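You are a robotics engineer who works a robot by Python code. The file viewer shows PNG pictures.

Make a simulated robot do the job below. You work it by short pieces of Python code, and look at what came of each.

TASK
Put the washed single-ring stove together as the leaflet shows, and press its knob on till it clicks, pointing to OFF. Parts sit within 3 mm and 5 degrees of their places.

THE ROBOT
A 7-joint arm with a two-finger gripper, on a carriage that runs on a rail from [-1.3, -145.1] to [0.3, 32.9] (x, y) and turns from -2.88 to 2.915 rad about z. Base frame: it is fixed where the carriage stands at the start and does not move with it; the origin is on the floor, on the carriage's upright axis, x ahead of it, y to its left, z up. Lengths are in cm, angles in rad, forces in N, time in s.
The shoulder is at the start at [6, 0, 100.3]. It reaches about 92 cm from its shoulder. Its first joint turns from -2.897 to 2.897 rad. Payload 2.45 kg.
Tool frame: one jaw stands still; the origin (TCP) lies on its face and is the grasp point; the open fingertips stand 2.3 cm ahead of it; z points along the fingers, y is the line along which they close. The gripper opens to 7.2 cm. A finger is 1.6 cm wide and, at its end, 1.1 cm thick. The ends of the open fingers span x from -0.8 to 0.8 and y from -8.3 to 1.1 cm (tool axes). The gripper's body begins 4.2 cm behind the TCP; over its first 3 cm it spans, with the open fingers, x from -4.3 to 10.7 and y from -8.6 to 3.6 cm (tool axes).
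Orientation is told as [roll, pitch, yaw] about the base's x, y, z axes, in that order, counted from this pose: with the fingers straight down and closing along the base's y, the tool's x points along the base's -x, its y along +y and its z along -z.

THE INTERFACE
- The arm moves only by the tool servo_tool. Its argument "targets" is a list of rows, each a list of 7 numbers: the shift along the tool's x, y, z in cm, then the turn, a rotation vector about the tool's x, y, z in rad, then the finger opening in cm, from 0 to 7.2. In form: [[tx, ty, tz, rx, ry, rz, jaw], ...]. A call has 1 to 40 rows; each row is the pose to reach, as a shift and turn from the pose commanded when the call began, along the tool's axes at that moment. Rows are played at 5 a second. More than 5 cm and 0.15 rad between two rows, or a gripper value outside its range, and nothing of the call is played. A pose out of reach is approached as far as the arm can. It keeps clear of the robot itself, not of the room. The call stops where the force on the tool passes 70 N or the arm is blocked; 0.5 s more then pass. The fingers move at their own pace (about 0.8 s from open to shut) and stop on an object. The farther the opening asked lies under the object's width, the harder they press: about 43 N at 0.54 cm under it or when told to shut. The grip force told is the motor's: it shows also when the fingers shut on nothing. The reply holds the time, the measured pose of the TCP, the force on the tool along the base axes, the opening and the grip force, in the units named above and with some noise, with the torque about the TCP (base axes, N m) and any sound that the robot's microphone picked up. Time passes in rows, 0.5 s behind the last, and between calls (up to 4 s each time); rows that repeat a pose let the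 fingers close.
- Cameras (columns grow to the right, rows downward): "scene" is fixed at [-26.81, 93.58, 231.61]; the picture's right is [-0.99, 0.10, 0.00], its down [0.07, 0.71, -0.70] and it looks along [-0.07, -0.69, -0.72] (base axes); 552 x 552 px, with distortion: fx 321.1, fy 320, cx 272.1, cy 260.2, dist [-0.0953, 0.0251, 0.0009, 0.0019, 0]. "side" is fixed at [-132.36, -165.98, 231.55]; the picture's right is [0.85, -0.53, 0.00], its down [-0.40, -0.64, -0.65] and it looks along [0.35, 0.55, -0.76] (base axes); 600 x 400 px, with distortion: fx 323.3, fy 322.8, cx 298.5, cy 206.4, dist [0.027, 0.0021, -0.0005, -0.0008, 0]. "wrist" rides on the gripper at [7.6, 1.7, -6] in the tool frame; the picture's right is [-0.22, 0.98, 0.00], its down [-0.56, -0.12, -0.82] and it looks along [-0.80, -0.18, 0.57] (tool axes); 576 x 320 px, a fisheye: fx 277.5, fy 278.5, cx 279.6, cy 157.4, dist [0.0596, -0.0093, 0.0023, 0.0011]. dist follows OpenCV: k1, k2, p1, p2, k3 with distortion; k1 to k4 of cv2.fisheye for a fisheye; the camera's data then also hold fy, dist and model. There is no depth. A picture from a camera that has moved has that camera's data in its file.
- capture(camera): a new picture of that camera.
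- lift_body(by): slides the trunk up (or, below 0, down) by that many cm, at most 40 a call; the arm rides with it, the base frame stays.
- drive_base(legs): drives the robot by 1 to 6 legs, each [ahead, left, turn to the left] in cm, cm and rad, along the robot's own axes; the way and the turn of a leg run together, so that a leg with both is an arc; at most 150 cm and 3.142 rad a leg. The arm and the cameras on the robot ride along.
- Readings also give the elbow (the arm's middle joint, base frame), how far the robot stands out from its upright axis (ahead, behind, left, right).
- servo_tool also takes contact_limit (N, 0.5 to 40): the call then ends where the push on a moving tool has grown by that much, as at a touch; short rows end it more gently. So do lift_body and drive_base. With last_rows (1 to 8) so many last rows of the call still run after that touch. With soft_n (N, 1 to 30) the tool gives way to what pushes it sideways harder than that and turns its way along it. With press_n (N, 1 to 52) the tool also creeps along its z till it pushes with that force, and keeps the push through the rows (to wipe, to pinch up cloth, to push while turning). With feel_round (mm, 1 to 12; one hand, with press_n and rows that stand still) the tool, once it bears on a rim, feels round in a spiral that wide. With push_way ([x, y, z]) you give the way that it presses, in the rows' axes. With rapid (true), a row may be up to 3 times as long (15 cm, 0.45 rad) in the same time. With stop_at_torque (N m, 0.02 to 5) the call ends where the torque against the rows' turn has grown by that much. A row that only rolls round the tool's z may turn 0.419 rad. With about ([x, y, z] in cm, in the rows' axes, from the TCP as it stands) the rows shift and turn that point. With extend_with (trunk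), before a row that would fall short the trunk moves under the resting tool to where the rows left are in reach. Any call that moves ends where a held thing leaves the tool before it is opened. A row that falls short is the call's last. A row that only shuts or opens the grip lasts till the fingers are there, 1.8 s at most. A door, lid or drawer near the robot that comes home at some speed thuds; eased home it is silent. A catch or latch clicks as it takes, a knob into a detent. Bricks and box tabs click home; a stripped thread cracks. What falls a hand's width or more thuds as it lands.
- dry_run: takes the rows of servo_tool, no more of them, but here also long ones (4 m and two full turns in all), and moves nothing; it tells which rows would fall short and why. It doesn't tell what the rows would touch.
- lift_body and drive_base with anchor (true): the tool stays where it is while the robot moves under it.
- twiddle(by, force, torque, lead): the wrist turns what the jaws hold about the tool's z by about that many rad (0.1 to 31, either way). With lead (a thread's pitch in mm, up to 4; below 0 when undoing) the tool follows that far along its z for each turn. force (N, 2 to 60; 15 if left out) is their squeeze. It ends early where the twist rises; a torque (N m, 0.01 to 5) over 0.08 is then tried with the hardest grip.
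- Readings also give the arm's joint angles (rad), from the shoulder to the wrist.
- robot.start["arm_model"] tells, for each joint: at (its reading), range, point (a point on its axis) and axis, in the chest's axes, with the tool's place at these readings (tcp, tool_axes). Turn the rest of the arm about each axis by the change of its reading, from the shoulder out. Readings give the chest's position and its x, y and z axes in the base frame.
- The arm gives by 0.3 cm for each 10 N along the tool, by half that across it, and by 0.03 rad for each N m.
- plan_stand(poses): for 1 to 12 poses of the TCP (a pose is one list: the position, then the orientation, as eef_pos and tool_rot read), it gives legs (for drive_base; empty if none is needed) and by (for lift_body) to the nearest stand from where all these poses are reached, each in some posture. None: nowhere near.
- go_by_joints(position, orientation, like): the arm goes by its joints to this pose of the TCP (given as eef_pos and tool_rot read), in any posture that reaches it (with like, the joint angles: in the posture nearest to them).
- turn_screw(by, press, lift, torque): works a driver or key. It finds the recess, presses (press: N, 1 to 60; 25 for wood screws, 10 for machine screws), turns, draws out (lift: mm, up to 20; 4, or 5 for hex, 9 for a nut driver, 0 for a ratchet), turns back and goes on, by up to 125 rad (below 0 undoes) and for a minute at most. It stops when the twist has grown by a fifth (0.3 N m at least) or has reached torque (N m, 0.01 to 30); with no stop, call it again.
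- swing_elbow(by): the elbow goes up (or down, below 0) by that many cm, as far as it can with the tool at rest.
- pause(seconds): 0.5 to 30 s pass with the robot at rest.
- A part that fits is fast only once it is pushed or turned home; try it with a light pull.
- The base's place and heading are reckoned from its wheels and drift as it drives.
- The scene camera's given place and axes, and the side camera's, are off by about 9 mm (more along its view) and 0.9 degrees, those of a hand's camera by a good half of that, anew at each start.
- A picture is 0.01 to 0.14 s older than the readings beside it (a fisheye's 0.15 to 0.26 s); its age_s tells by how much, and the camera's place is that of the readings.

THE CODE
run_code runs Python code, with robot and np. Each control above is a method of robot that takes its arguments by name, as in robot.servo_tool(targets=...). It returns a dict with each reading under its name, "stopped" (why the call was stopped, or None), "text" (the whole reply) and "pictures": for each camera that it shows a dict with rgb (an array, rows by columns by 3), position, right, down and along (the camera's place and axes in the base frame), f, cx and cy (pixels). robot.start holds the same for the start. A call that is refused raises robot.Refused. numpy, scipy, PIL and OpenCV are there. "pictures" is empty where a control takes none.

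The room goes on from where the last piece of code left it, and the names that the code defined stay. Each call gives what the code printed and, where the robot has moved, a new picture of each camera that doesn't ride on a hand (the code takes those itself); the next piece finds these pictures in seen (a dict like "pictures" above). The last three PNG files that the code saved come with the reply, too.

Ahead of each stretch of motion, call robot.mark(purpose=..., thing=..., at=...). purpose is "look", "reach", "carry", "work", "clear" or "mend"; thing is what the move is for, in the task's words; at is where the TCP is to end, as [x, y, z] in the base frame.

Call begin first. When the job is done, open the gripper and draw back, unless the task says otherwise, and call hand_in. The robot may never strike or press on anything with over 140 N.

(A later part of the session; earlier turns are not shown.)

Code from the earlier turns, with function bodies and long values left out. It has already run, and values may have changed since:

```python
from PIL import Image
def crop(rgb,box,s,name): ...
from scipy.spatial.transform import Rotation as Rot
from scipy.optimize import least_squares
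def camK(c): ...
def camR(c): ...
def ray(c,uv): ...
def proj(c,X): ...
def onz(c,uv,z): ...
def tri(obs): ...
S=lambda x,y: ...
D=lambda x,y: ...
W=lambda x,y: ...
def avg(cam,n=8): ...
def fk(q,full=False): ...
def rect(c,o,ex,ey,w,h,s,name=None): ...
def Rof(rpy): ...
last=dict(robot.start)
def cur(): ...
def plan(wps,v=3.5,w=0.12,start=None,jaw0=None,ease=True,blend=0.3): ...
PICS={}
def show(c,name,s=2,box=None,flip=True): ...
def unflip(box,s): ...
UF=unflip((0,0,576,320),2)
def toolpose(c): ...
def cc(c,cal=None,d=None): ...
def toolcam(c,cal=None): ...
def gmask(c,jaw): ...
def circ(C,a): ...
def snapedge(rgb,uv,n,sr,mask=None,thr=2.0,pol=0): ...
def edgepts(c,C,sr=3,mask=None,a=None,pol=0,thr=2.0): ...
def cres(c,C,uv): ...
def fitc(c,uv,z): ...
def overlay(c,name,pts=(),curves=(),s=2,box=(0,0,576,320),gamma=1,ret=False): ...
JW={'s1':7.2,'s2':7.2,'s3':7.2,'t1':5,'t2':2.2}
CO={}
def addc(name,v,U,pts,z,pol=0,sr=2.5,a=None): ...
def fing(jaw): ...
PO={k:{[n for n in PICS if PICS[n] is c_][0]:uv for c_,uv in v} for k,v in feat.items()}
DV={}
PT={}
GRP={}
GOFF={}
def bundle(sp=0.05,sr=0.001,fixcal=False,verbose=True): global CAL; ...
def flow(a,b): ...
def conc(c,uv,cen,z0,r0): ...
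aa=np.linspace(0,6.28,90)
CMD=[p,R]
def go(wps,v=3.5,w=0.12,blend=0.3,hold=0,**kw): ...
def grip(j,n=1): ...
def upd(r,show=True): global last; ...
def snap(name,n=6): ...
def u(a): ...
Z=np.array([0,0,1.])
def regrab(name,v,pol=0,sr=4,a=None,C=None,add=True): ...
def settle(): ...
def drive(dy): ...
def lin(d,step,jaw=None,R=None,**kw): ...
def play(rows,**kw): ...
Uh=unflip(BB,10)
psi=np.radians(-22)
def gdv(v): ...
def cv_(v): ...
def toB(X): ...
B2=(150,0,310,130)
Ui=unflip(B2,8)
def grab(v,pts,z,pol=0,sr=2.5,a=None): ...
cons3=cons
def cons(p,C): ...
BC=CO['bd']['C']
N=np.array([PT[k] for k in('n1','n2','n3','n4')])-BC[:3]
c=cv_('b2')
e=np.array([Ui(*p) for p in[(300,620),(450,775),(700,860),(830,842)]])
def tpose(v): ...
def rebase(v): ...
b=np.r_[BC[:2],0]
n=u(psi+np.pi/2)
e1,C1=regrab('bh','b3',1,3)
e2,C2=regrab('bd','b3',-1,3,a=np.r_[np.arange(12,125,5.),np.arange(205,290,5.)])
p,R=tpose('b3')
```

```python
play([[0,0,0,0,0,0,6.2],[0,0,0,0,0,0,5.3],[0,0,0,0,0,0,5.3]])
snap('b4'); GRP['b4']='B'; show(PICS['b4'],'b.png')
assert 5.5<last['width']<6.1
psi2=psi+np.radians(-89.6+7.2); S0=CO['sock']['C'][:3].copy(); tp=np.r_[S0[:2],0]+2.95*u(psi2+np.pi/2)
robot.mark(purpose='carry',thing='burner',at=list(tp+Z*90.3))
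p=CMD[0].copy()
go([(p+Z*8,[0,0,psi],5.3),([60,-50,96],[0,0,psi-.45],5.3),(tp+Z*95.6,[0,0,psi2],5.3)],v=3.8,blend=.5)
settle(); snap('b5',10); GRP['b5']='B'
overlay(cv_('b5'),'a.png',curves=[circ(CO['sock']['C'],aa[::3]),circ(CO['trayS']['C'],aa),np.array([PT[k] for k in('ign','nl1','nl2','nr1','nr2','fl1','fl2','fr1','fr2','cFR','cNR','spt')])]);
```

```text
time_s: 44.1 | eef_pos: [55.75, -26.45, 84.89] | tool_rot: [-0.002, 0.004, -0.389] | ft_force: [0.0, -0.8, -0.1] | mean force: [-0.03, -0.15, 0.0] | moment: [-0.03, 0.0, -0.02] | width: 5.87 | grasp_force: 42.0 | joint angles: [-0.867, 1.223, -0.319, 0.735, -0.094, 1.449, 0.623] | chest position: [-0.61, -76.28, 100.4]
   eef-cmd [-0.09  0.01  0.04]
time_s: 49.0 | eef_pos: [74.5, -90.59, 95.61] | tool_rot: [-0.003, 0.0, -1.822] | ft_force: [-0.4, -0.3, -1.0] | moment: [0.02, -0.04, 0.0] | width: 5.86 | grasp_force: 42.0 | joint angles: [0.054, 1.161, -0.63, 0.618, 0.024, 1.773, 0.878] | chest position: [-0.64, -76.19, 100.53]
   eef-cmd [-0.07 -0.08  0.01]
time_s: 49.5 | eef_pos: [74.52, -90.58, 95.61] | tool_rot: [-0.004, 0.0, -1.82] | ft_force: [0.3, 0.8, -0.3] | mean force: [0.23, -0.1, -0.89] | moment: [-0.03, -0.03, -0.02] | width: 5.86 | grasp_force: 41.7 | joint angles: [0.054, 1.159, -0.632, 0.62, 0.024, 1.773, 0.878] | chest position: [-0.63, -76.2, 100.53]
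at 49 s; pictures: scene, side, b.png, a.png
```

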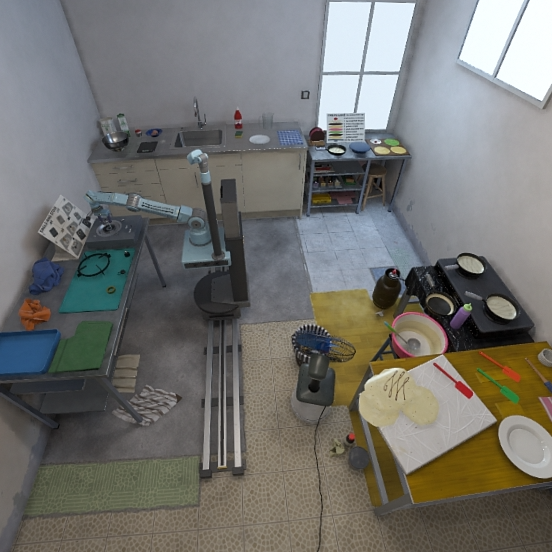

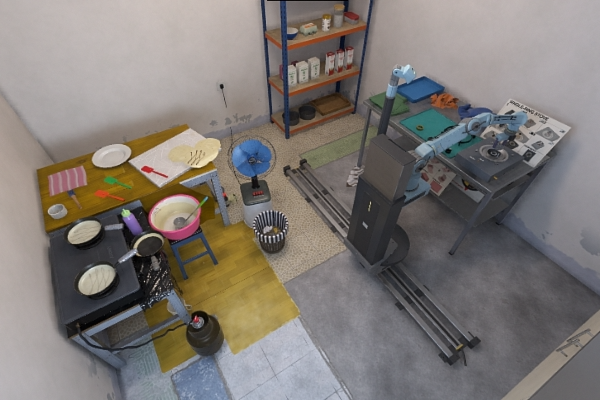

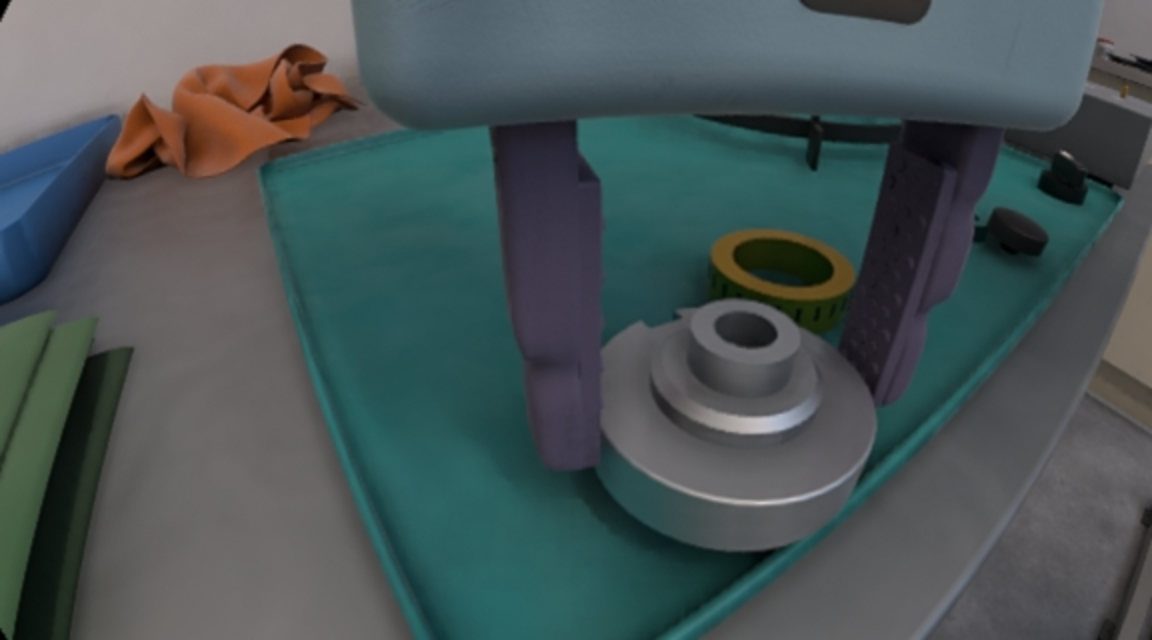

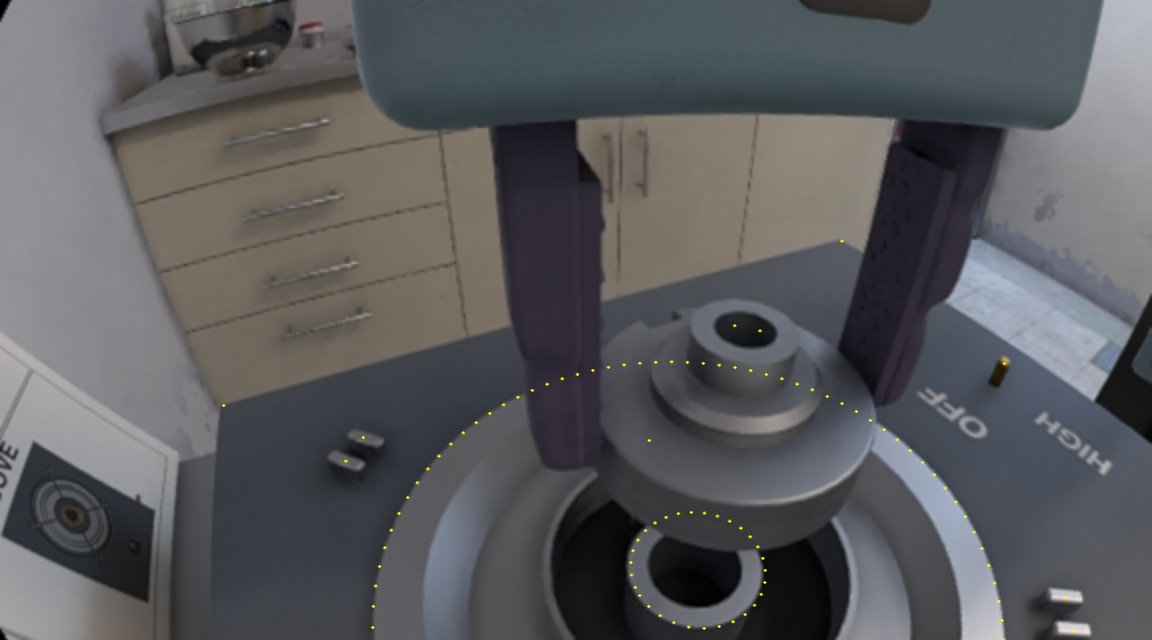

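```python
e1,_=regrab('sock','b5',-1,3,a=np.arange(-40,150,4.)); e2,_=regrab('socki','b5',1,3,a=np.arange(-40,150,4.)); e3,_=regrab('trayS','b5',-1,3,a=np.r_[np.arange(-60,20,3.),np.arange(120,195,3.)])
PO['fr1']['b5']=UF(346,460);PO['fr2']['b5']=UF(366,438);PO['cFR']['b5']=UF(222,405);PO['cNR']['b5']=UF(843,240);PO['spt']['b5']=UF(1004,361);PO['nl2']['b5']=UF(1064,596)
del CO['bd']['o']['b3']; regrab('ri','b3',1,3)
bundle(sp=.1,sr=.002,verbose=False)
def inhand(v,C0,pol,a=None,sr=3,fixr=True,fixz=False):
    tc=toolcam(PICS[v]); m=gmask(tc,JW[v]); C=np.array(C0,float)
    for s_ in (sr,1.25):
        e=edgepts(tc,C,s_,m,a,pol)
        mk=(lambda x:np.r_[x[:2],C0[2],x[2]]) if fixz else (lambda x:np.r_[x,C0[3]])
        s=least_squares(lambda x:cres(tc,mk(x),e),C[[0,1,3]] if fixz else C[:3],loss='soft_l1',f_scale=.3); C=mk(s.x)
    print('inhand',C.round(3),len(e),np.median(abs(s.fun)).round(2)); return e,C
p,R=tpose('b3'); h0=R.T@(CO['bh']['C'][:3]-p); d0=R.T@(CO['bd']['C'][:3]-p); print(h0,d0)
eh,Ch=inhand('b5',[.1,-2.9,h0[2],CO['bh']['C'][3]],1,fixz=True)
ed,Cd=inhand('b4',[.1,-2.9,d0[2],CO['bd']['C'][3]],-1,a=np.r_[np.arange(40,150,4.),np.arange(235,310,4.)])
tc=toolcam(PICS['b4']); BN=(200,120,290,190)
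a=overlay(tc,None,[ed],s=8,box=BN); b=overlay(toolcam(PICS['b5']),None,[eh],s=8,box=BN); Image.fromarray(np.hstack([a,b])).save('a.png')
overlay(cv_('b5'),'b.png',[e1,e2,e3,ed]); print(tpose('b5')[0],DV['b5'])
```

```text
sock b5 [ 71.78 -89.85  87.45   1.91] 48 0.09
socki b5 [ 71.79 -89.85  87.45   1.32] 48 0.08
trayS b5 [ 71.61 -89.78  87.66   9.01] 36 0.11
ri b3 [ 59.19 -36.79  81.89   1.76] 72 0.12
cal [-0.1234 -0.0067  0.3435 -0.0016 -0.0124 -0.0042] [ 0.069 -0.007] sd [0.0418 0.0251 0.0584 0.001  0.0012 0.0015] {'B': array([ 0.11181971, -0.00672838, -0.00017945])}
{'cal': 0.91, 'd': 1.03, 'g': 0.65, 'f': 1.09, 'ign': 0.67, 'ignb': 0.27, 'nl1': 0.47, 'nl2': 0.35, 'nr1': 0.28, 'nr2': 0.66, 'fl1': 0.2, 'fl2': 0.75, 'fr1': 0.81, 'fr2': 0.95, 'cFR': 0.72, 'cFL': 0.52, 'cNLb': 0.13, 'kw1': 0.43, 'kw2': 0.43, 'spb': 0.44, 'lfBL': 1.02, 'lfk': 0.36, 'lfr': 0.31, 'g1': 0.2, 'g2': 0.43, 'g3': 0.94, 'cNL': 0.73, 'gf': 0.37, 'spt': 0.52, 'cNR': 0.6, 'n1': 0.68, 'n2': 0.98, 'n3': 0.53, 'n4': 0.06, 'well:s1': 0.24, 'well:s2': 0.34, 'well:t1': 0.25, 'sock:s2': 0.15, 'sock:t1': 0.51, 'sock:p1': 0.14, 'sock:p2': 0.16, 'sock:p4': 0.2, 'sock:b5': 0.13, 'socki:s2': 0.25, 'socki:p1': 0.11, 'socki:p2': 0.17, 'socki:b5': 0.11, 'trayo:t1': 0.21, 'trayo:t2': 0.15, 'trayi:t1': 0.26, 'trayi:t2': 0.14, 'trayi2:t3': 0.18, 'trayo2:t3': 0.16, 'trayi3:t4': 0.13, 'trayo3:t4': 0.12, 'trayS:p4': 0.15, 'trayS:b5': 0.13, 'bd:b1': 0.18, 'bd:b2': 0.22, 'bh:b1': 0.1, 'bh:b2': 0.12, 'bh:b3': 0.13, 'ro:b1': 0.16, 'ro:b2': 0.26, 'ri:b1': 0.15, 'ri:b2': 0.13, 'ri:b3': 0.16, 'con': 0.37}
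well [ 71.77 -89.81  87.41   7.99]
sock [ 71.78 -89.81  87.38   1.91]
socki [ 71.78 -89.81  87.38   1.33]
trayo [ 74.9  -35.02  81.93   8.98]
trayi [ 74.89 -35.01  82.08   4.15]
trayi2 [ 71.97 -32.35  82.08   4.16]
trayo2 [ 71.97 -32.35  81.93   8.97]
trayi3 [ 71.47 -31.84  82.09   4.16]
trayo3 [ 71.49 -31.86  81.93   8.97]
trayS [ 71.65 -89.72  87.68   8.98]
bd [ 54.74 -29.38  83.18   2.97]
bh [ 54.74 -29.38  84.61   0.6 ]
ro [ 59.35 -36.94  81.81   2.57]
ri [ 59.35 -36.94  81.81   1.78]
[-0.03478606 -3.08055263  0.24587261] [-0.03442269 -3.07746899  1.67200564]
inhand [-0.051 -2.926  0.246  0.599] 72 0.07
inhand [-0.035 -2.929  1.659  2.974] 16 0.06
[ 74.5377617  -90.62922095  95.54076393] [ 0.08842575  0.02394772 -0.0087941   0.00001341 -0.00181892  0.00040297]
at 49 s; pictures: a.png, b.png
```

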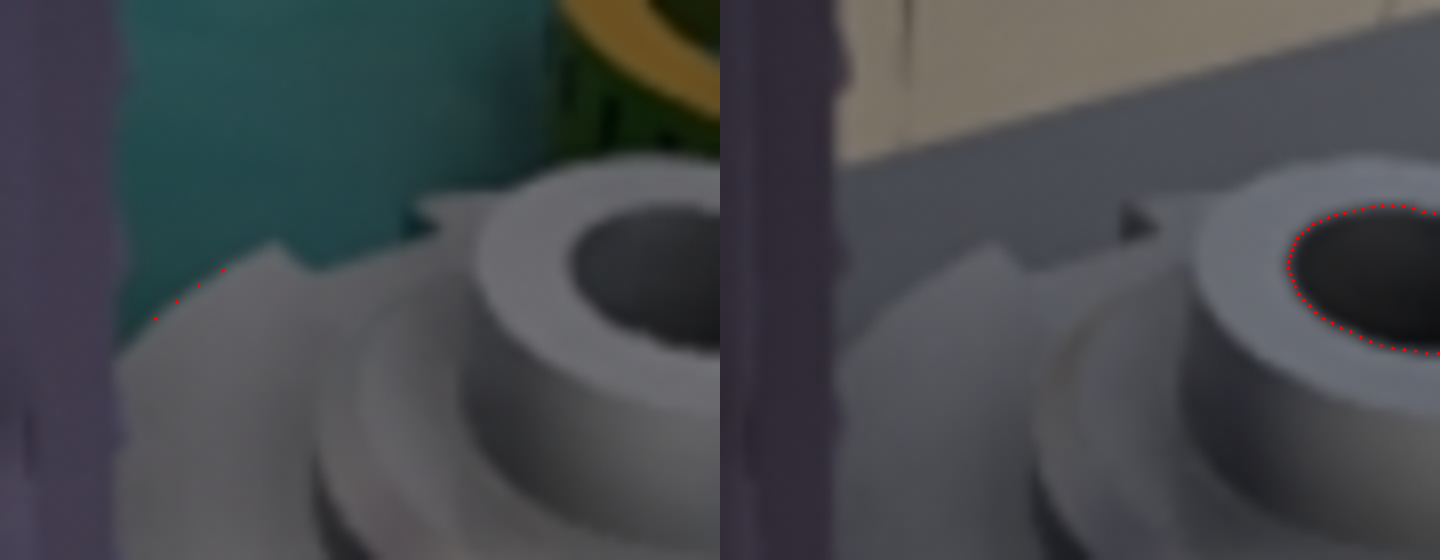

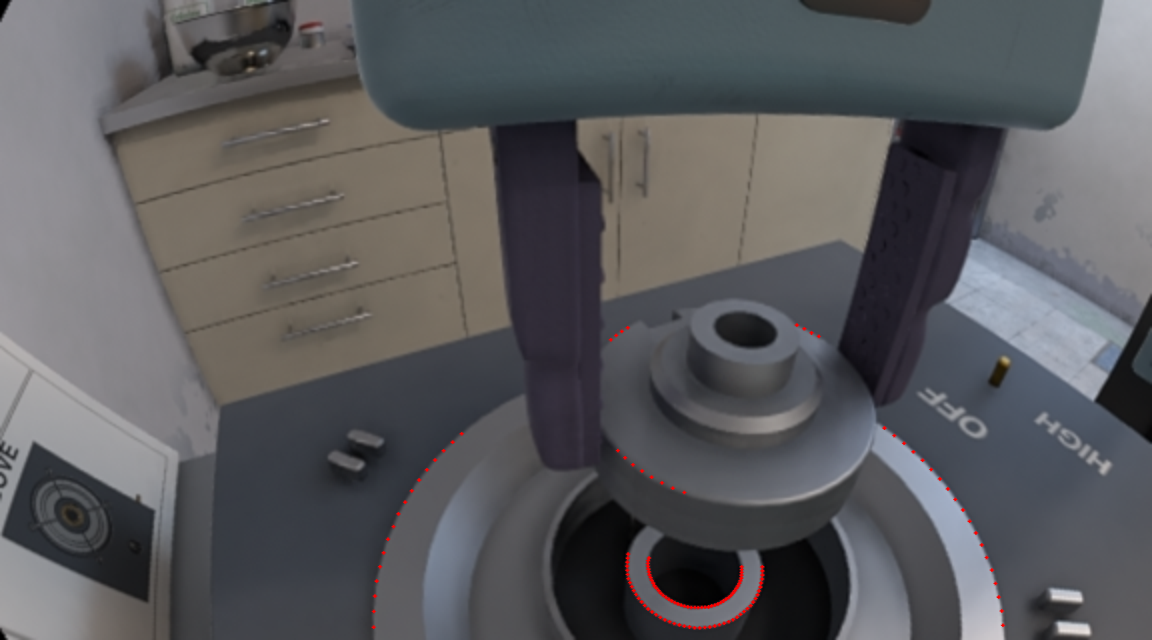

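```python
Un=unflip(BN,8)
N=onz(tc,[Un(277,240),Un(411,202),Un(311,273),Un(440,229)],Cd[2])-Cd[:3]
p,R=tpose('b5'); Nw=N@R.T; an=np.degrees(np.arctan2(Nw[:,1],Nw[:,0])); S0=CO['sock']['C'][:3].copy(); ig=PT['ign']-S0; ai=np.degrees(np.arctan2(ig[1],ig[0]))
print(an,an.mean(),ai,np.linalg.norm(N,axis=1))
offb=np.array([-.04,-2.93,3.5]); dz=np.radians(ai-an.mean()); Rn=Rot.from_euler('z',dz).as_matrix()
dl=S0-(p+Rn@R@offb); print(dl)
rebase('b5'); q=CMD[0]+[dl[0],dl[1],0]; Rc=Rn@CMD[1]
go([([q[0],q[1],93.6],Rc,5.3),([q[0],q[1],93.0],Rc,5.3)],v=1.0)
lin([0,0,-2.0],0.25,contact_limit=4)
snap('b6'); GRP['b6']='B'; overlay(cv_('b6'),'a.png',curves=[circ(CO['trayS']['C'],aa),np.array([PT[k] for k in('ign','nl1','nl2','nr1','nr2','fl1','fl2','fr1','fr2','cFR','cNR','spt')])]);
```

```text
[-80.99761612 -99.07724175 -79.71051873 -99.99436425] -89.94493521097384 -89.79031802969628 [2.99408493 2.97682652 2.61866447 2.65494266]
[ 0.10059687  0.13597861 -4.66832907]
rebase [-0.04 -0.12 -0.06]
time_s: 50.8 | eef_pos: [74.67, -90.5, 92.91] | tool_rot: [-0.004, 0.0, -1.82] | ft_force: [0.1, -0.4, -1.3] | moment: [0.02, -0.06, -0.01] | width: 5.86 | grasp_force: 42.3 | joint angles: [0.045, 1.18, -0.621, 0.656, 0.058, 1.7, 0.902] | chest position: [-0.62, -76.2, 100.53]
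   eef-cmd [ 0.03 -0.01 -0.09]
time_s: 52.8 | eef_pos: [74.65, -90.35, 91.67] | tool_rot: [-0.004, 0.0, -1.82] | ft_force: [0.2, -0.7, -1.9] | moment: [-0.03, -0.06, -0.02] | width: 5.86 | grasp_force: 41.7 | joint angles: [0.042, 1.19, -0.614, 0.677, 0.073, 1.663, 0.913] | chest position: [-0.63, -76.2, 100.53] | stopped in row 8: the force on the tool changed by as much as was asked; the commanded pose now lies on the row's line, as far along as the tool got
   eef-cmd [ 0.01  0.14 -0.01]
at 53 s; pictures: scene, side, a.png
```

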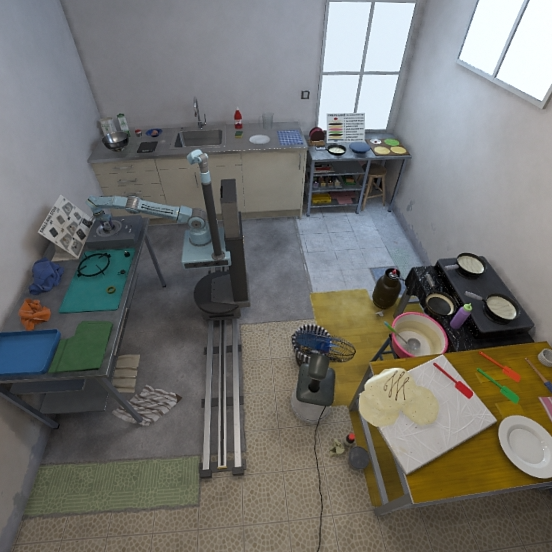

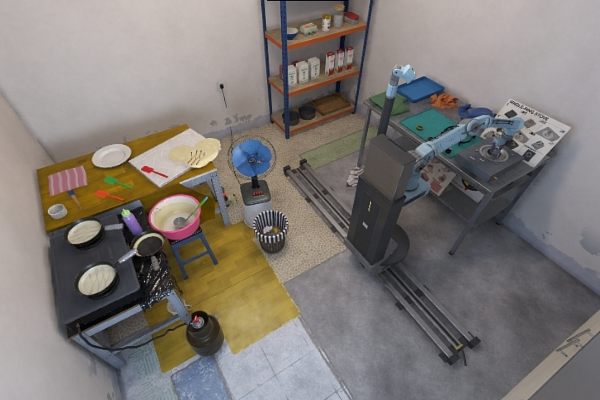

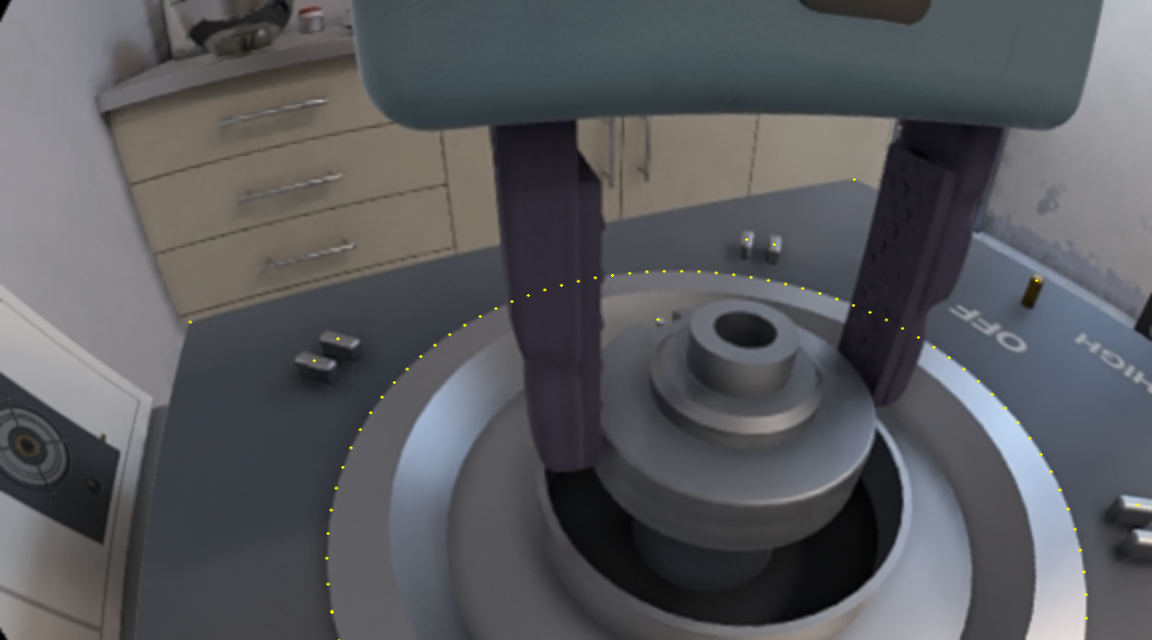

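```python
e3,_=regrab('trayS','b6',-1,3,a=np.r_[np.arange(-170,30,3.),np.arange(120,190,3.)])
TS=CO['trayS']['C']
for v in('p4','b5','b6'): e4,_=regrab('colS',v,1,2.5,C=[TS[0],TS[1],TS[2]+.14,4.15],a={'p4':np.arange(40,220,4.),'b5':np.r_[np.arange(-60,20,3.),np.arange(120,190,3.)],'b6':np.arange(-30,170,4.)}[v])
PO['fr1']['b6']=UF(315,359);PO['fr2']['b6']=UF(340,339);PO['cFR']['b6']=UF(187,323);PO['spt']['b6']=UF(1038,280);PO['nr1']['b6']=UF(748,237);PO['nr2']['b6']=UF(776,242)
bundle(sp=.1,sr=.002,verbose=False)
p,R=tpose('b6'); eh,Ch=inhand('b6',Ch,1,fixz=True); print(p+R@np.array([Ch[0],Ch[1],4.3]),DV['b6'],DV['b5'])
overlay(cv_('b6'),'a.png',[e4,e3],curves=[circ(CO['sock']['C']-[0,0,2.45,0],aa)],s=6,box=(110,0,320,190),gamma=.6);
```

```text
trayS b6 [ 71.64 -89.72  87.68   8.98] 62 0.15
colS p4 [ 71.64 -89.73  87.82   4.18] 30 0.09
colS b5 [ 71.64 -89.71  87.82   4.17] 39 0.28
colS b6 [ 71.63 -89.73  87.82   4.17] 46 0.11
cal [-0.122  -0.0083  0.3412 -0.0018 -0.0124 -0.0043] [ 0.069 -0.007] sd [0.0406 0.0243 0.0574 0.0009 0.0011 0.0014] {'B': array([ 0.1082333 , -0.0134566 , -0.00007352])}
{'cal': 0.91, 'd': 0.99, 'g': 0.63, 'f': 1.09, 'ign': 0.68, 'ignb': 0.27, 'nl1': 0.55, 'nl2': 0.46, 'nr1': 0.48, 'nr2': 0.8, 'fl1': 0.23, 'fl2': 0.78, 'fr1': 0.77, 'fr2': 0.96, 'cFR': 1.05, 'cFL': 0.53, 'cNLb': 0.12, 'kw1': 0.44, 'kw2': 0.43, 'spb': 0.47, 'lfBL': 1.03, 'lfk': 0.36, 'lfr': 0.32, 'g1': 0.18, 'g2': 0.43, 'g3': 0.93, 'cNL': 0.72, 'gf': 0.37, 'spt': 0.5, 'cNR': 0.53, 'n1': 0.68, 'n2': 0.97, 'n3': 0.53, 'n4': 0.06, 'well:s1': 0.23, 'well:s2': 0.34, 'well:t1': 0.26, 'sock:s2': 0.14, 'sock:t1': 0.51, 'sock:p1': 0.14, 'sock:p2': 0.14, 'sock:p4': 0.19, 'sock:b5': 0.12, 'socki:s2': 0.27, 'socki:p1': 0.1, 'socki:p2': 0.18, 'socki:b5': 0.13, 'trayo:t1': 0.21, 'trayo:t2': 0.15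, 'trayi:t1': 0.26, 'trayi:t2': 0.14, 'trayi2:t3': 0.18, 'trayo2:t3': 0.16, 'trayi3:t4': 0.13, 'trayo3:t4': 0.12, 'trayS:p4': 0.16, 'trayS:b5': 0.14, 'trayS:b6': 0.18, 'bd:b1': 0.18, 'bd:b2': 0.22, 'bh:b1': 0.1, 'bh:b2': 0.12, 'bh:b3': 0.13, 'ro:b1': 0.16, 'ro:b2': 0.26, 'ri:b1': 0.15, 'ri:b2': 0.13, 'ri:b3': 0.16, 'colS:p4': 0.11, 'colS:b5': 0.24, 'colS:b6': 0.15, 'con': 0.41}
well [ 71.77 -89.81  87.41   7.99]
sock [ 71.78 -89.81  87.38   1.91]
socki [ 71.78 -89.82  87.38   1.33]
trayo [ 74.9  -35.01  81.93   8.98]
trayi [ 74.89 -35.01  82.09   4.15]
trayi2 [ 71.96 -32.35  82.09   4.16]
trayo2 [ 71.97 -32.35  81.93   8.97]
trayi3 [ 71.46 -31.84  82.09   4.16]
trayo3 [ 71.49 -31.85  81.93   8.97]
trayS [ 71.66 -89.72  87.67   8.98]
bd [ 54.73 -29.38  83.19   2.97]
bh [ 54.73 -29.38  84.61   0.6 ]
ro [ 59.35 -36.94  81.81   2.57]
ri [ 59.34 -36.94  81.81   1.78]
colS [ 71.64 -89.72  87.81   4.17]
inhand [-0.052 -2.926  0.246  0.598] 72 0.06
[ 71.85557478 -89.76864848  87.35168967] [ 0.11207243 -0.01646849 -0.00963263  0.00019488 -0.00137372 -0.0000504 ] [ 0.08667813  0.02260646 -0.0181385  -0.00012227 -0.00202473  0.0005873 ]
at 53 s; pictures: a.png
```

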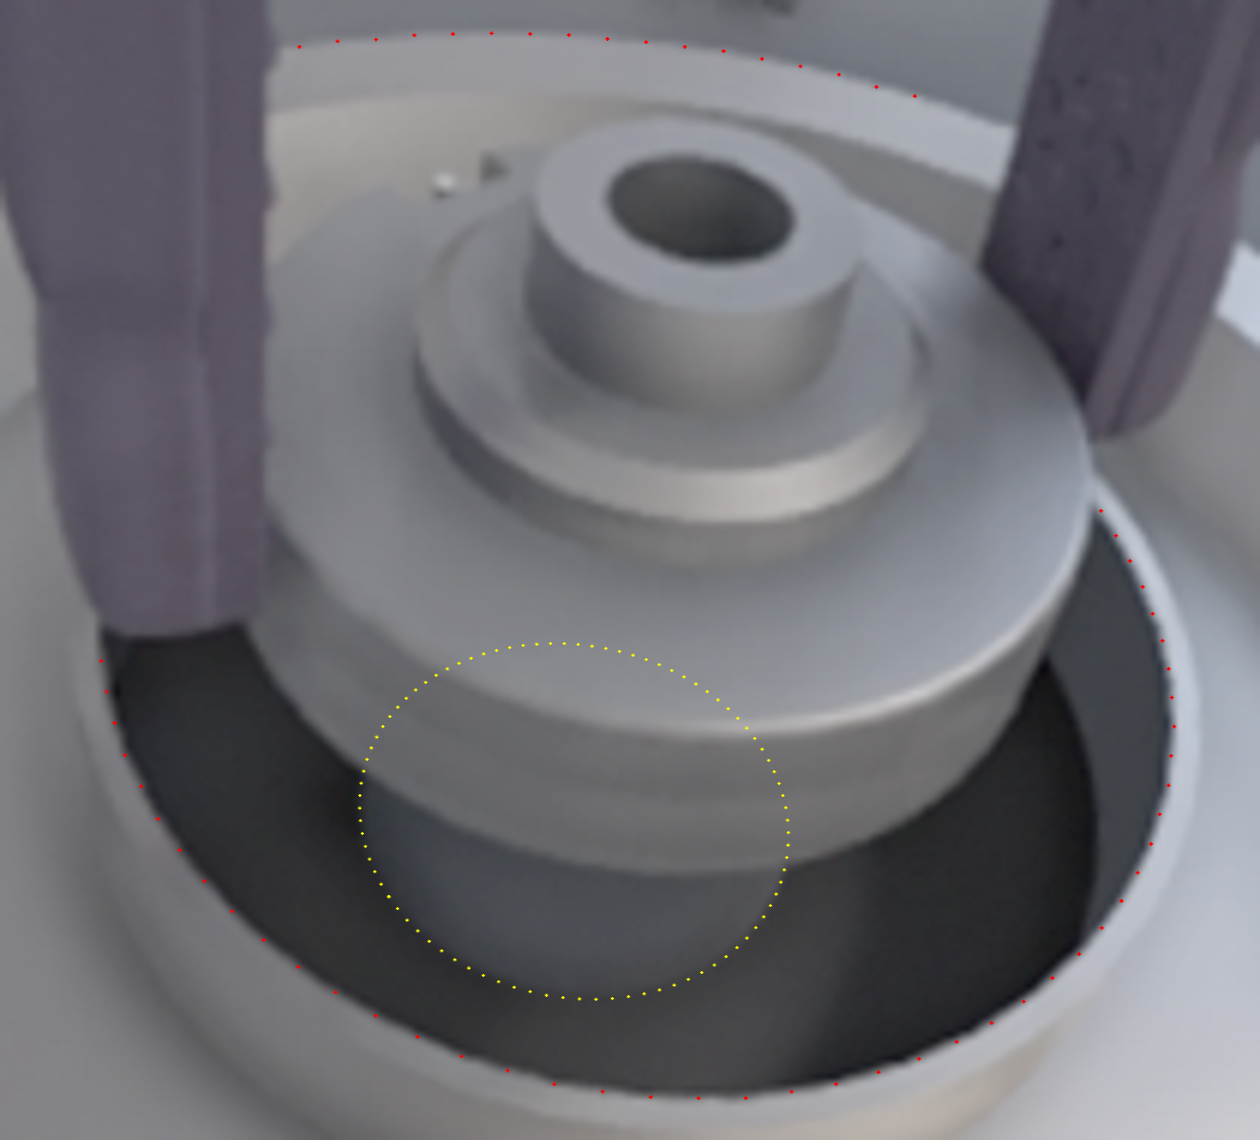

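```python
d=CMD[1].T@np.array([-.08,-.08,0]); rows=[[*map(float,d),0,0,0,5.3]]+[[*map(float,d+CMD[1].T@np.array([0,0,-.15*(i+1)])),0,0,0,5.3] for i in range(12)]
play(rows,contact_limit=5)
snap('b7'); GRP['b7']='B'; e4,C4=regrab('colS','b7',1,2.5,a=np.arange(-30,170,4.),add=False)
p,R=tpose('b7'); eh,Ch=inhand('b7',Ch,1,fixz=True); print(p+R@np.array([Ch[0],Ch[1],4.3]))
overlay(cv_('b7'),'a.png',[e4],s=6,box=(110,0,320,190),gamma=.6);
```

```text
time_s: 55.9 | eef_pos: [74.69, -90.54, 90.46] | tool_rot: [-0.004, 0.0, -1.82] | ft_force: [0.6, -1.1, -0.5] | moment: [-0.04, -0.02, -0.06] | width: 5.86 | grasp_force: 41.9 | joint angles: [0.038, 1.197, -0.609, 0.7, 0.089, 1.627, 0.922] | chest position: [-0.63, -76.2, 100.53] | stopped in row 13: the force on the tool changed by as much as was asked; the commanded pose now lies on the row's line, as far along as the tool got
   eef-cmd [ 0.13  0.03 -0.01]
colS b7 [ 71.64 -89.76  87.81   4.2 ] 39 0.11
inhand [-0.055 -2.927  0.246  0.598] 72 0.06
[ 71.83629901 -89.86932753  86.17187569]
at 56 s; pictures: scene, side, a.png
```

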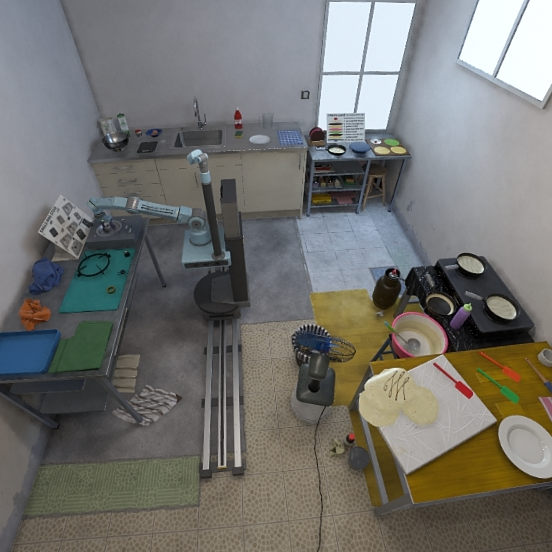

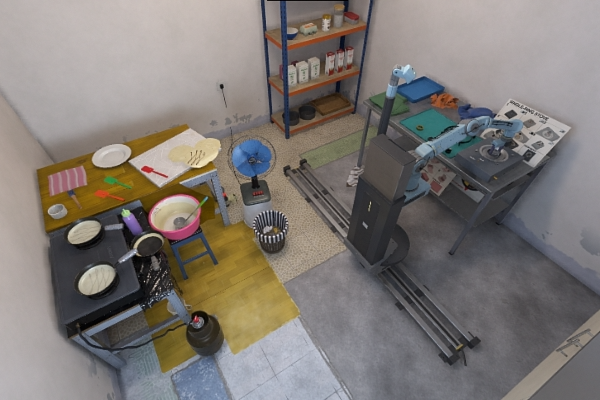

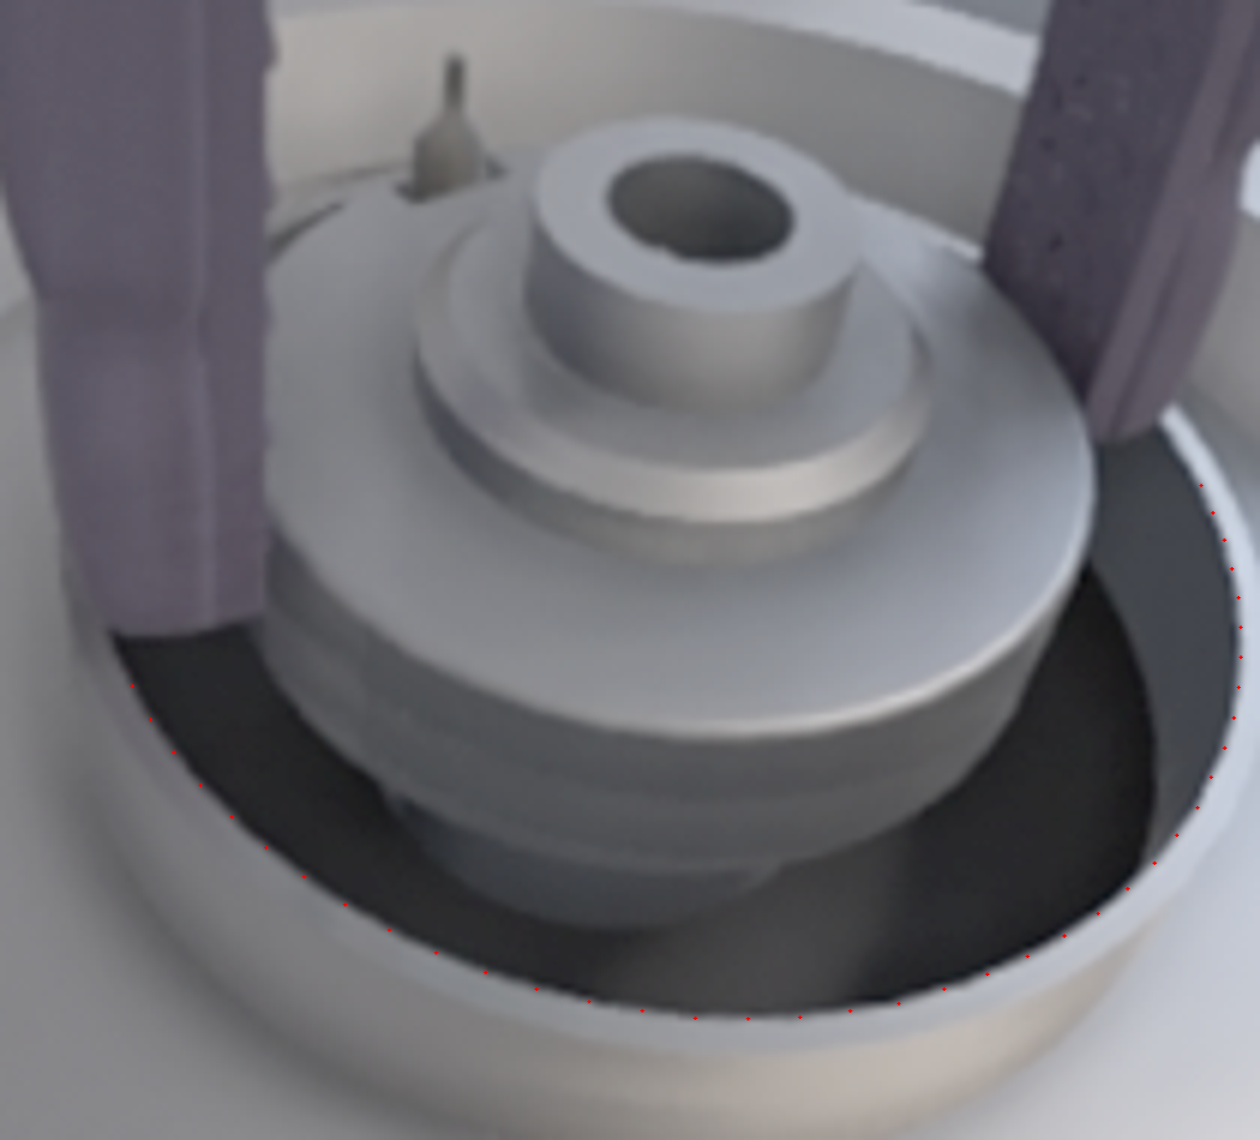

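```python
robot.mark(purpose='clear',thing='burner',at=[72,-84,96])
play([[0,0.1,0,0,0,0,6.7],[0,0.3,0,0,0,0,6.7],[0,0.35,-0.15,0,0,0,6.7]])
p=CMD[0].copy()
go([(p+Z*4,CMD[1],6.7),([73,-85,95.5],[0,0,-1.55],6.7)],v=2.5,blend=.35)
settle(); snap('b8'); GRP['b8']='B'
e1,C1=regrab('bdS','b8',-1,3,C=[S0[0],S0[1],88.75,2.97],a=np.arange(-60,240,5.));e2,C2=regrab('bhS','b8',1,3,C=[S0[0],S0[1],90.17,.6]);e3,C3=regrab('colS','b8',1,2.5,a=np.arange(-30,200,4.));e4,_=regrab('trayS','b8',-1,3)
overlay(cv_('b8'),'a.png',[e1,e2,e3,e4]);
if np.linalg.norm(C2[:2]-S0[:2])<.25:
    psi=np.radians(-52); RC=np.r_[CO['ri']['C'][:2],0]; n=u(psi+np.pi/2)
    robot.mark(purpose='reach',thing='brass ring',at=list(RC+2.65*n+Z*83.1))
    go([([64,-52,95],[0,0,-1.15],6.5),(RC+3.2*n+Z*90,[0,0,psi],6.5),(RC+3.2*n+Z*86,[0,0,psi],6.5)],v=4.2,blend=.5)
    settle(); snap('r1'); GRP['r1']='B'; e1,C1=regrab('ri','r1',1,3,add=False)
    overlay(cv_('r1'),'b.png',[e1],curves=[circ(CO['ro']['C'],aa[::2])]);
```

```text
time_s: 56.8 | eef_pos: [75.01, -90.61, 90.5] | tool_rot: [-0.004, 0.0, -1.82] | ft_force: [0.6, 0.1, -0.4] | moment: [0.03, 0.02, 0.03] | width: 6.64 | grasp_force: 0.1 | joint angles: [0.049, 1.213, -0.609, 0.658, 0.079, 1.653, 0.92] | chest position: [-0.63, -76.2, 100.53]
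   eef-cmd [ 0.11  0.05 -0.12]
time_s: 58.7 | eef_pos: [73.12, -84.71, 95.33] | tool_rot: [-0.004, 0.0, -1.552] | ft_force: [0.1, 0.3, -1.0] | moment: [0.02, 0.0, -0.04] | width: 6.64 | grasp_force: 0.2 | joint angles: [-0.068, 1.049, -0.567, 0.866, 0.024, 1.597, 0.721] | chest position: [-0.61, -76.21, 100.53]
   eef-cmd [ 0.12  0.29 -0.17]
time_s: 59.2 | eef_pos: [73.11, -84.73, 95.34] | tool_rot: [-0.004, 0.0, -1.552] | ft_force: [0.4, 0.6, -0.2] | mean force: [-0.07, -0.06, -0.12] | moment: [-0.01, 0.0, -0.01] | width: 6.64 | grasp_force: 0.0 | joint angles: [-0.066, 1.051, -0.567, 0.866, 0.024, 1.599, 0.721] | chest position: [-0.63, -76.2, 100.53]
bdS b8 [ 71.87 -89.78  88.75   2.98] 46 0.33
bhS b8 [ 71.86 -89.8   90.17   0.6 ] 28 0.08
colS b8 [ 71.66 -89.67  87.81   4.16] 58 0.11
trayS b8 [ 71.66 -89.65  87.67   8.95] 50 0.12
time_s: 62.8 | eef_pos: [61.8, -35.04, 85.86] | tool_rot: [-0.005, 0.006, -0.911] | ft_force: [0.8, -0.3, 0.2] | moment: [0.01, 0.02, -0.01] | width: 6.64 | grasp_force: 0.1 | joint angles: [-0.764, 1.185, -0.424, 0.822, 0.017, 1.428, 0.946] | chest position: [-0.64, -76.2, 100.53]
   eef-cmd [-0.06 -0.07 -0.14]
time_s: 63.3 | eef_pos: [61.77, -35.04, 85.91] | tool_rot: [-0.002, 0.005, -0.909] | ft_force: [0.2, 0.3, -0.1] | mean force: [-0.5, 0.28, -0.07] | moment: [-0.01, -0.03, -0.02] | width: 6.64 | grasp_force: 0.0 | joint angles: [-0.764, 1.183, -0.424, 0.824, 0.017, 1.426, 0.946] | chest position: [-0.63, -76.2, 100.53]
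ri r1 [ 59.41 -36.97  81.81   1.79] 72 0.12
at 63 s; pictures: scene, side, a.png, b.png
```

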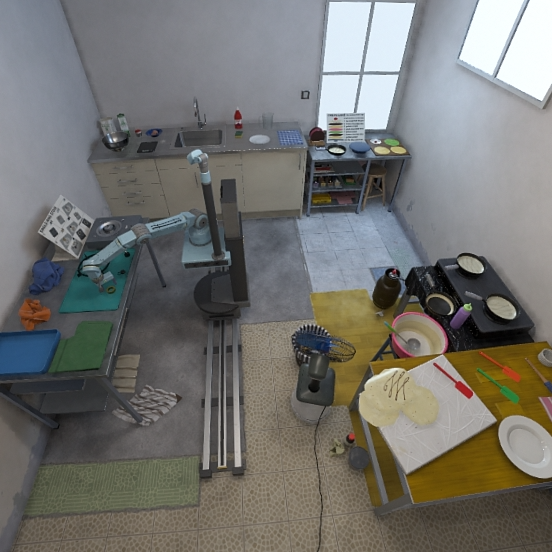

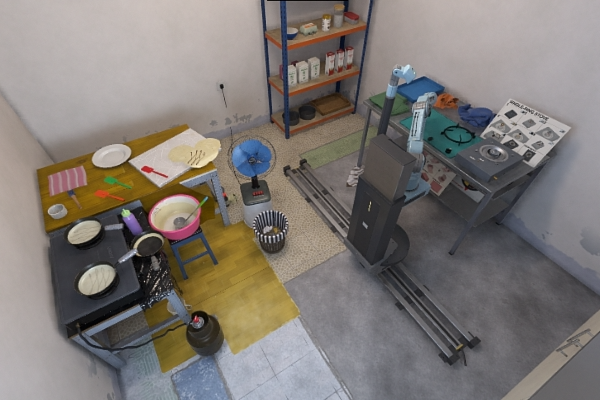

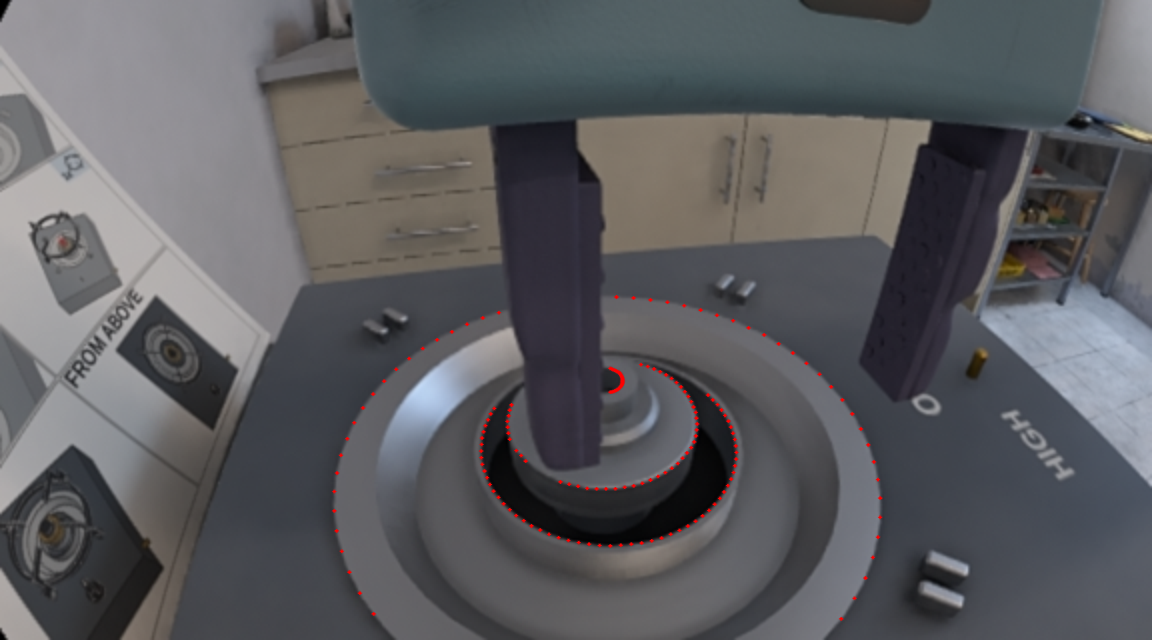

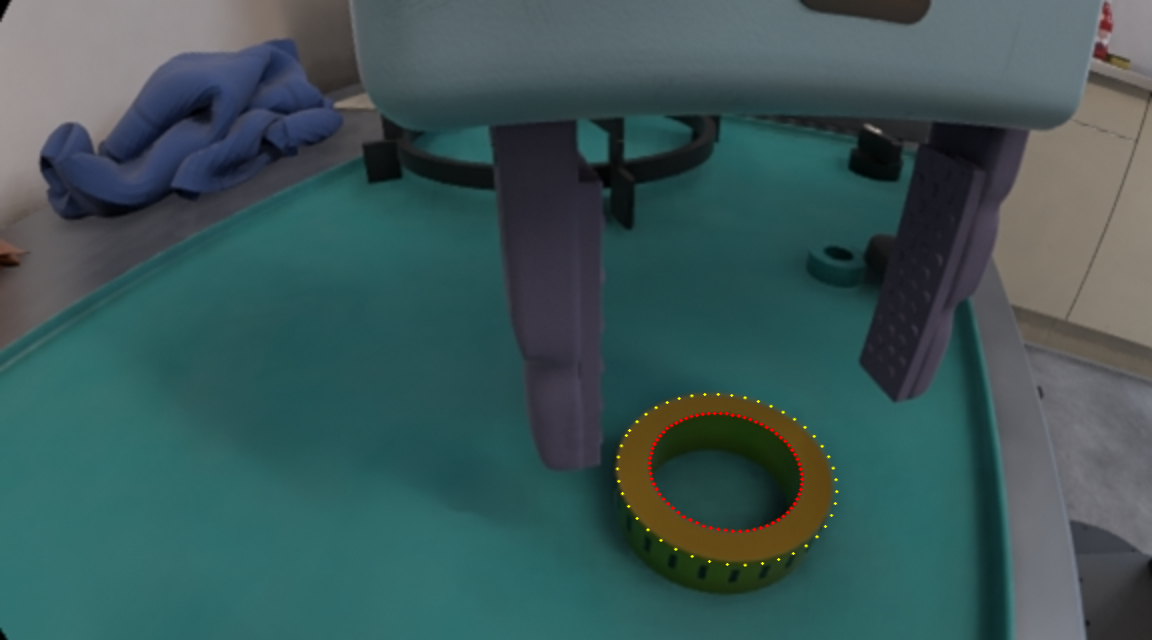

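```python
rebase('r1'); RC=np.r_[C1[:2],0]
go([(RC+3.0*n+Z*84.3,[0,0,psi],6.3),(RC+2.68*n+Z*83.15,[0,0,psi],6.0)],v=1.0)
snap('r2'); e1,C2=regrab('ri','r2',1,4,add=False); p,R=tpose('r2'); o_=R.T@(C2[:3]-p); print(o_)
assert abs(o_[0])<.4 and abs(o_[1]+2.65)<.35
play([[0,0,0,0,0,0,5.3],[0,0,0,0,0,0,4.6],[0,0,0,0,0,0,4.6]])
snap('r3'); show(PICS['r3'],'b.png'); assert 4.8<last['width']<5.3
S1=np.array([71.84,-89.82,0]); tp=S1+2.55*n
robot.mark(purpose='carry',thing='brass ring',at=list(tp+Z*91.45))
p=CMD[0].copy()
go([(p+Z*7.5,[0,0,psi],4.6),([66,-58,95.5],[0,0,psi],4.6),(tp+Z*95.8,[0,0,psi],4.6)],v=4.0,blend=.5)
settle(); snap('r4',10); GRP['r4']='B'
overlay(cv_('r4'),'a.png',curves=[circ(CO['bdS']['C'],aa[::3]),circ(CO['trayS']['C'],aa),np.array([PT[k] for k in('ign','nl1','nl2','nr1','nr2','fl1','fl2','fr1','fr2','cFR','cNR','spt')])]);
```

```text
rebase [ 0.03 -0.11 -0.1 ]
time_s: 64.7 | eef_pos: [61.62, -35.07, 83.21] | tool_rot: [-0.002, 0.005, -0.909] | ft_force: [-0.5, 0.9, -0.1] | moment: [0.03, 0.0, 0.0] | width: 6.04 | grasp_force: 0.0 | joint angles: [-0.768, 1.206, -0.414, 0.859, 0.047, 1.356, 0.963] | chest position: [-0.63, -76.2, 100.53]
   eef-cmd [0.1  0.25 0.06]
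ri r2 [ 59.42 -36.84  81.81   1.78] 72 0.12
[ 0.03677268 -2.76072892  1.42261178]
time_s: 65.8 | eef_pos: [61.56, -35.14, 83.23] | tool_rot: [-0.002, 0.005, -0.909] | ft_force: [0.3, -0.6, -0.2] | mean force: [-0.07, -0.05, -0.09] | moment: [0.06, -0.02, 0.01] | width: 4.88 | grasp_force: 20.4 | joint angles: [-0.768, 1.204, -0.412, 0.864, 0.047, 1.351, 0.963] | chest position: [-0.63, -76.2, 100.53]
   eef-cmd [0.04 0.18 0.08]
time_s: 69.9 | eef_pos: [73.81, -88.11, 95.79] | tool_rot: [-0.002, 0.005, -0.909] | ft_force: [-0.7, -0.2, -0.5] | moment: [0.03, -0.04, 0.02] | width: 4.88 | grasp_force: 20.5 | joint angles: [0.058, 1.077, -0.401, 0.735, -0.141, 1.656, 0.094] | chest position: [-0.63, -76.26, 100.58]
   eef-cmd [-0.04  0.14 -0.01]
time_s: 70.4 | eef_pos: [73.81, -88.09, 95.77] | tool_rot: [-0.002, 0.005, -0.909] | ft_force: [-0.1, -0.3, -0.6] | mean force: [-0.1, -0.13, -1.05] | moment: [0.01, 0.01, -0.02] | width: 4.88 | grasp_force: 20.6 | joint angles: [0.056, 1.077, -0.401, 0.737, -0.141, 1.656, 0.096] | chest position: [-0.61, -76.27, 100.58]
at 70 s; pictures: scene, side, b.png, a.png
```

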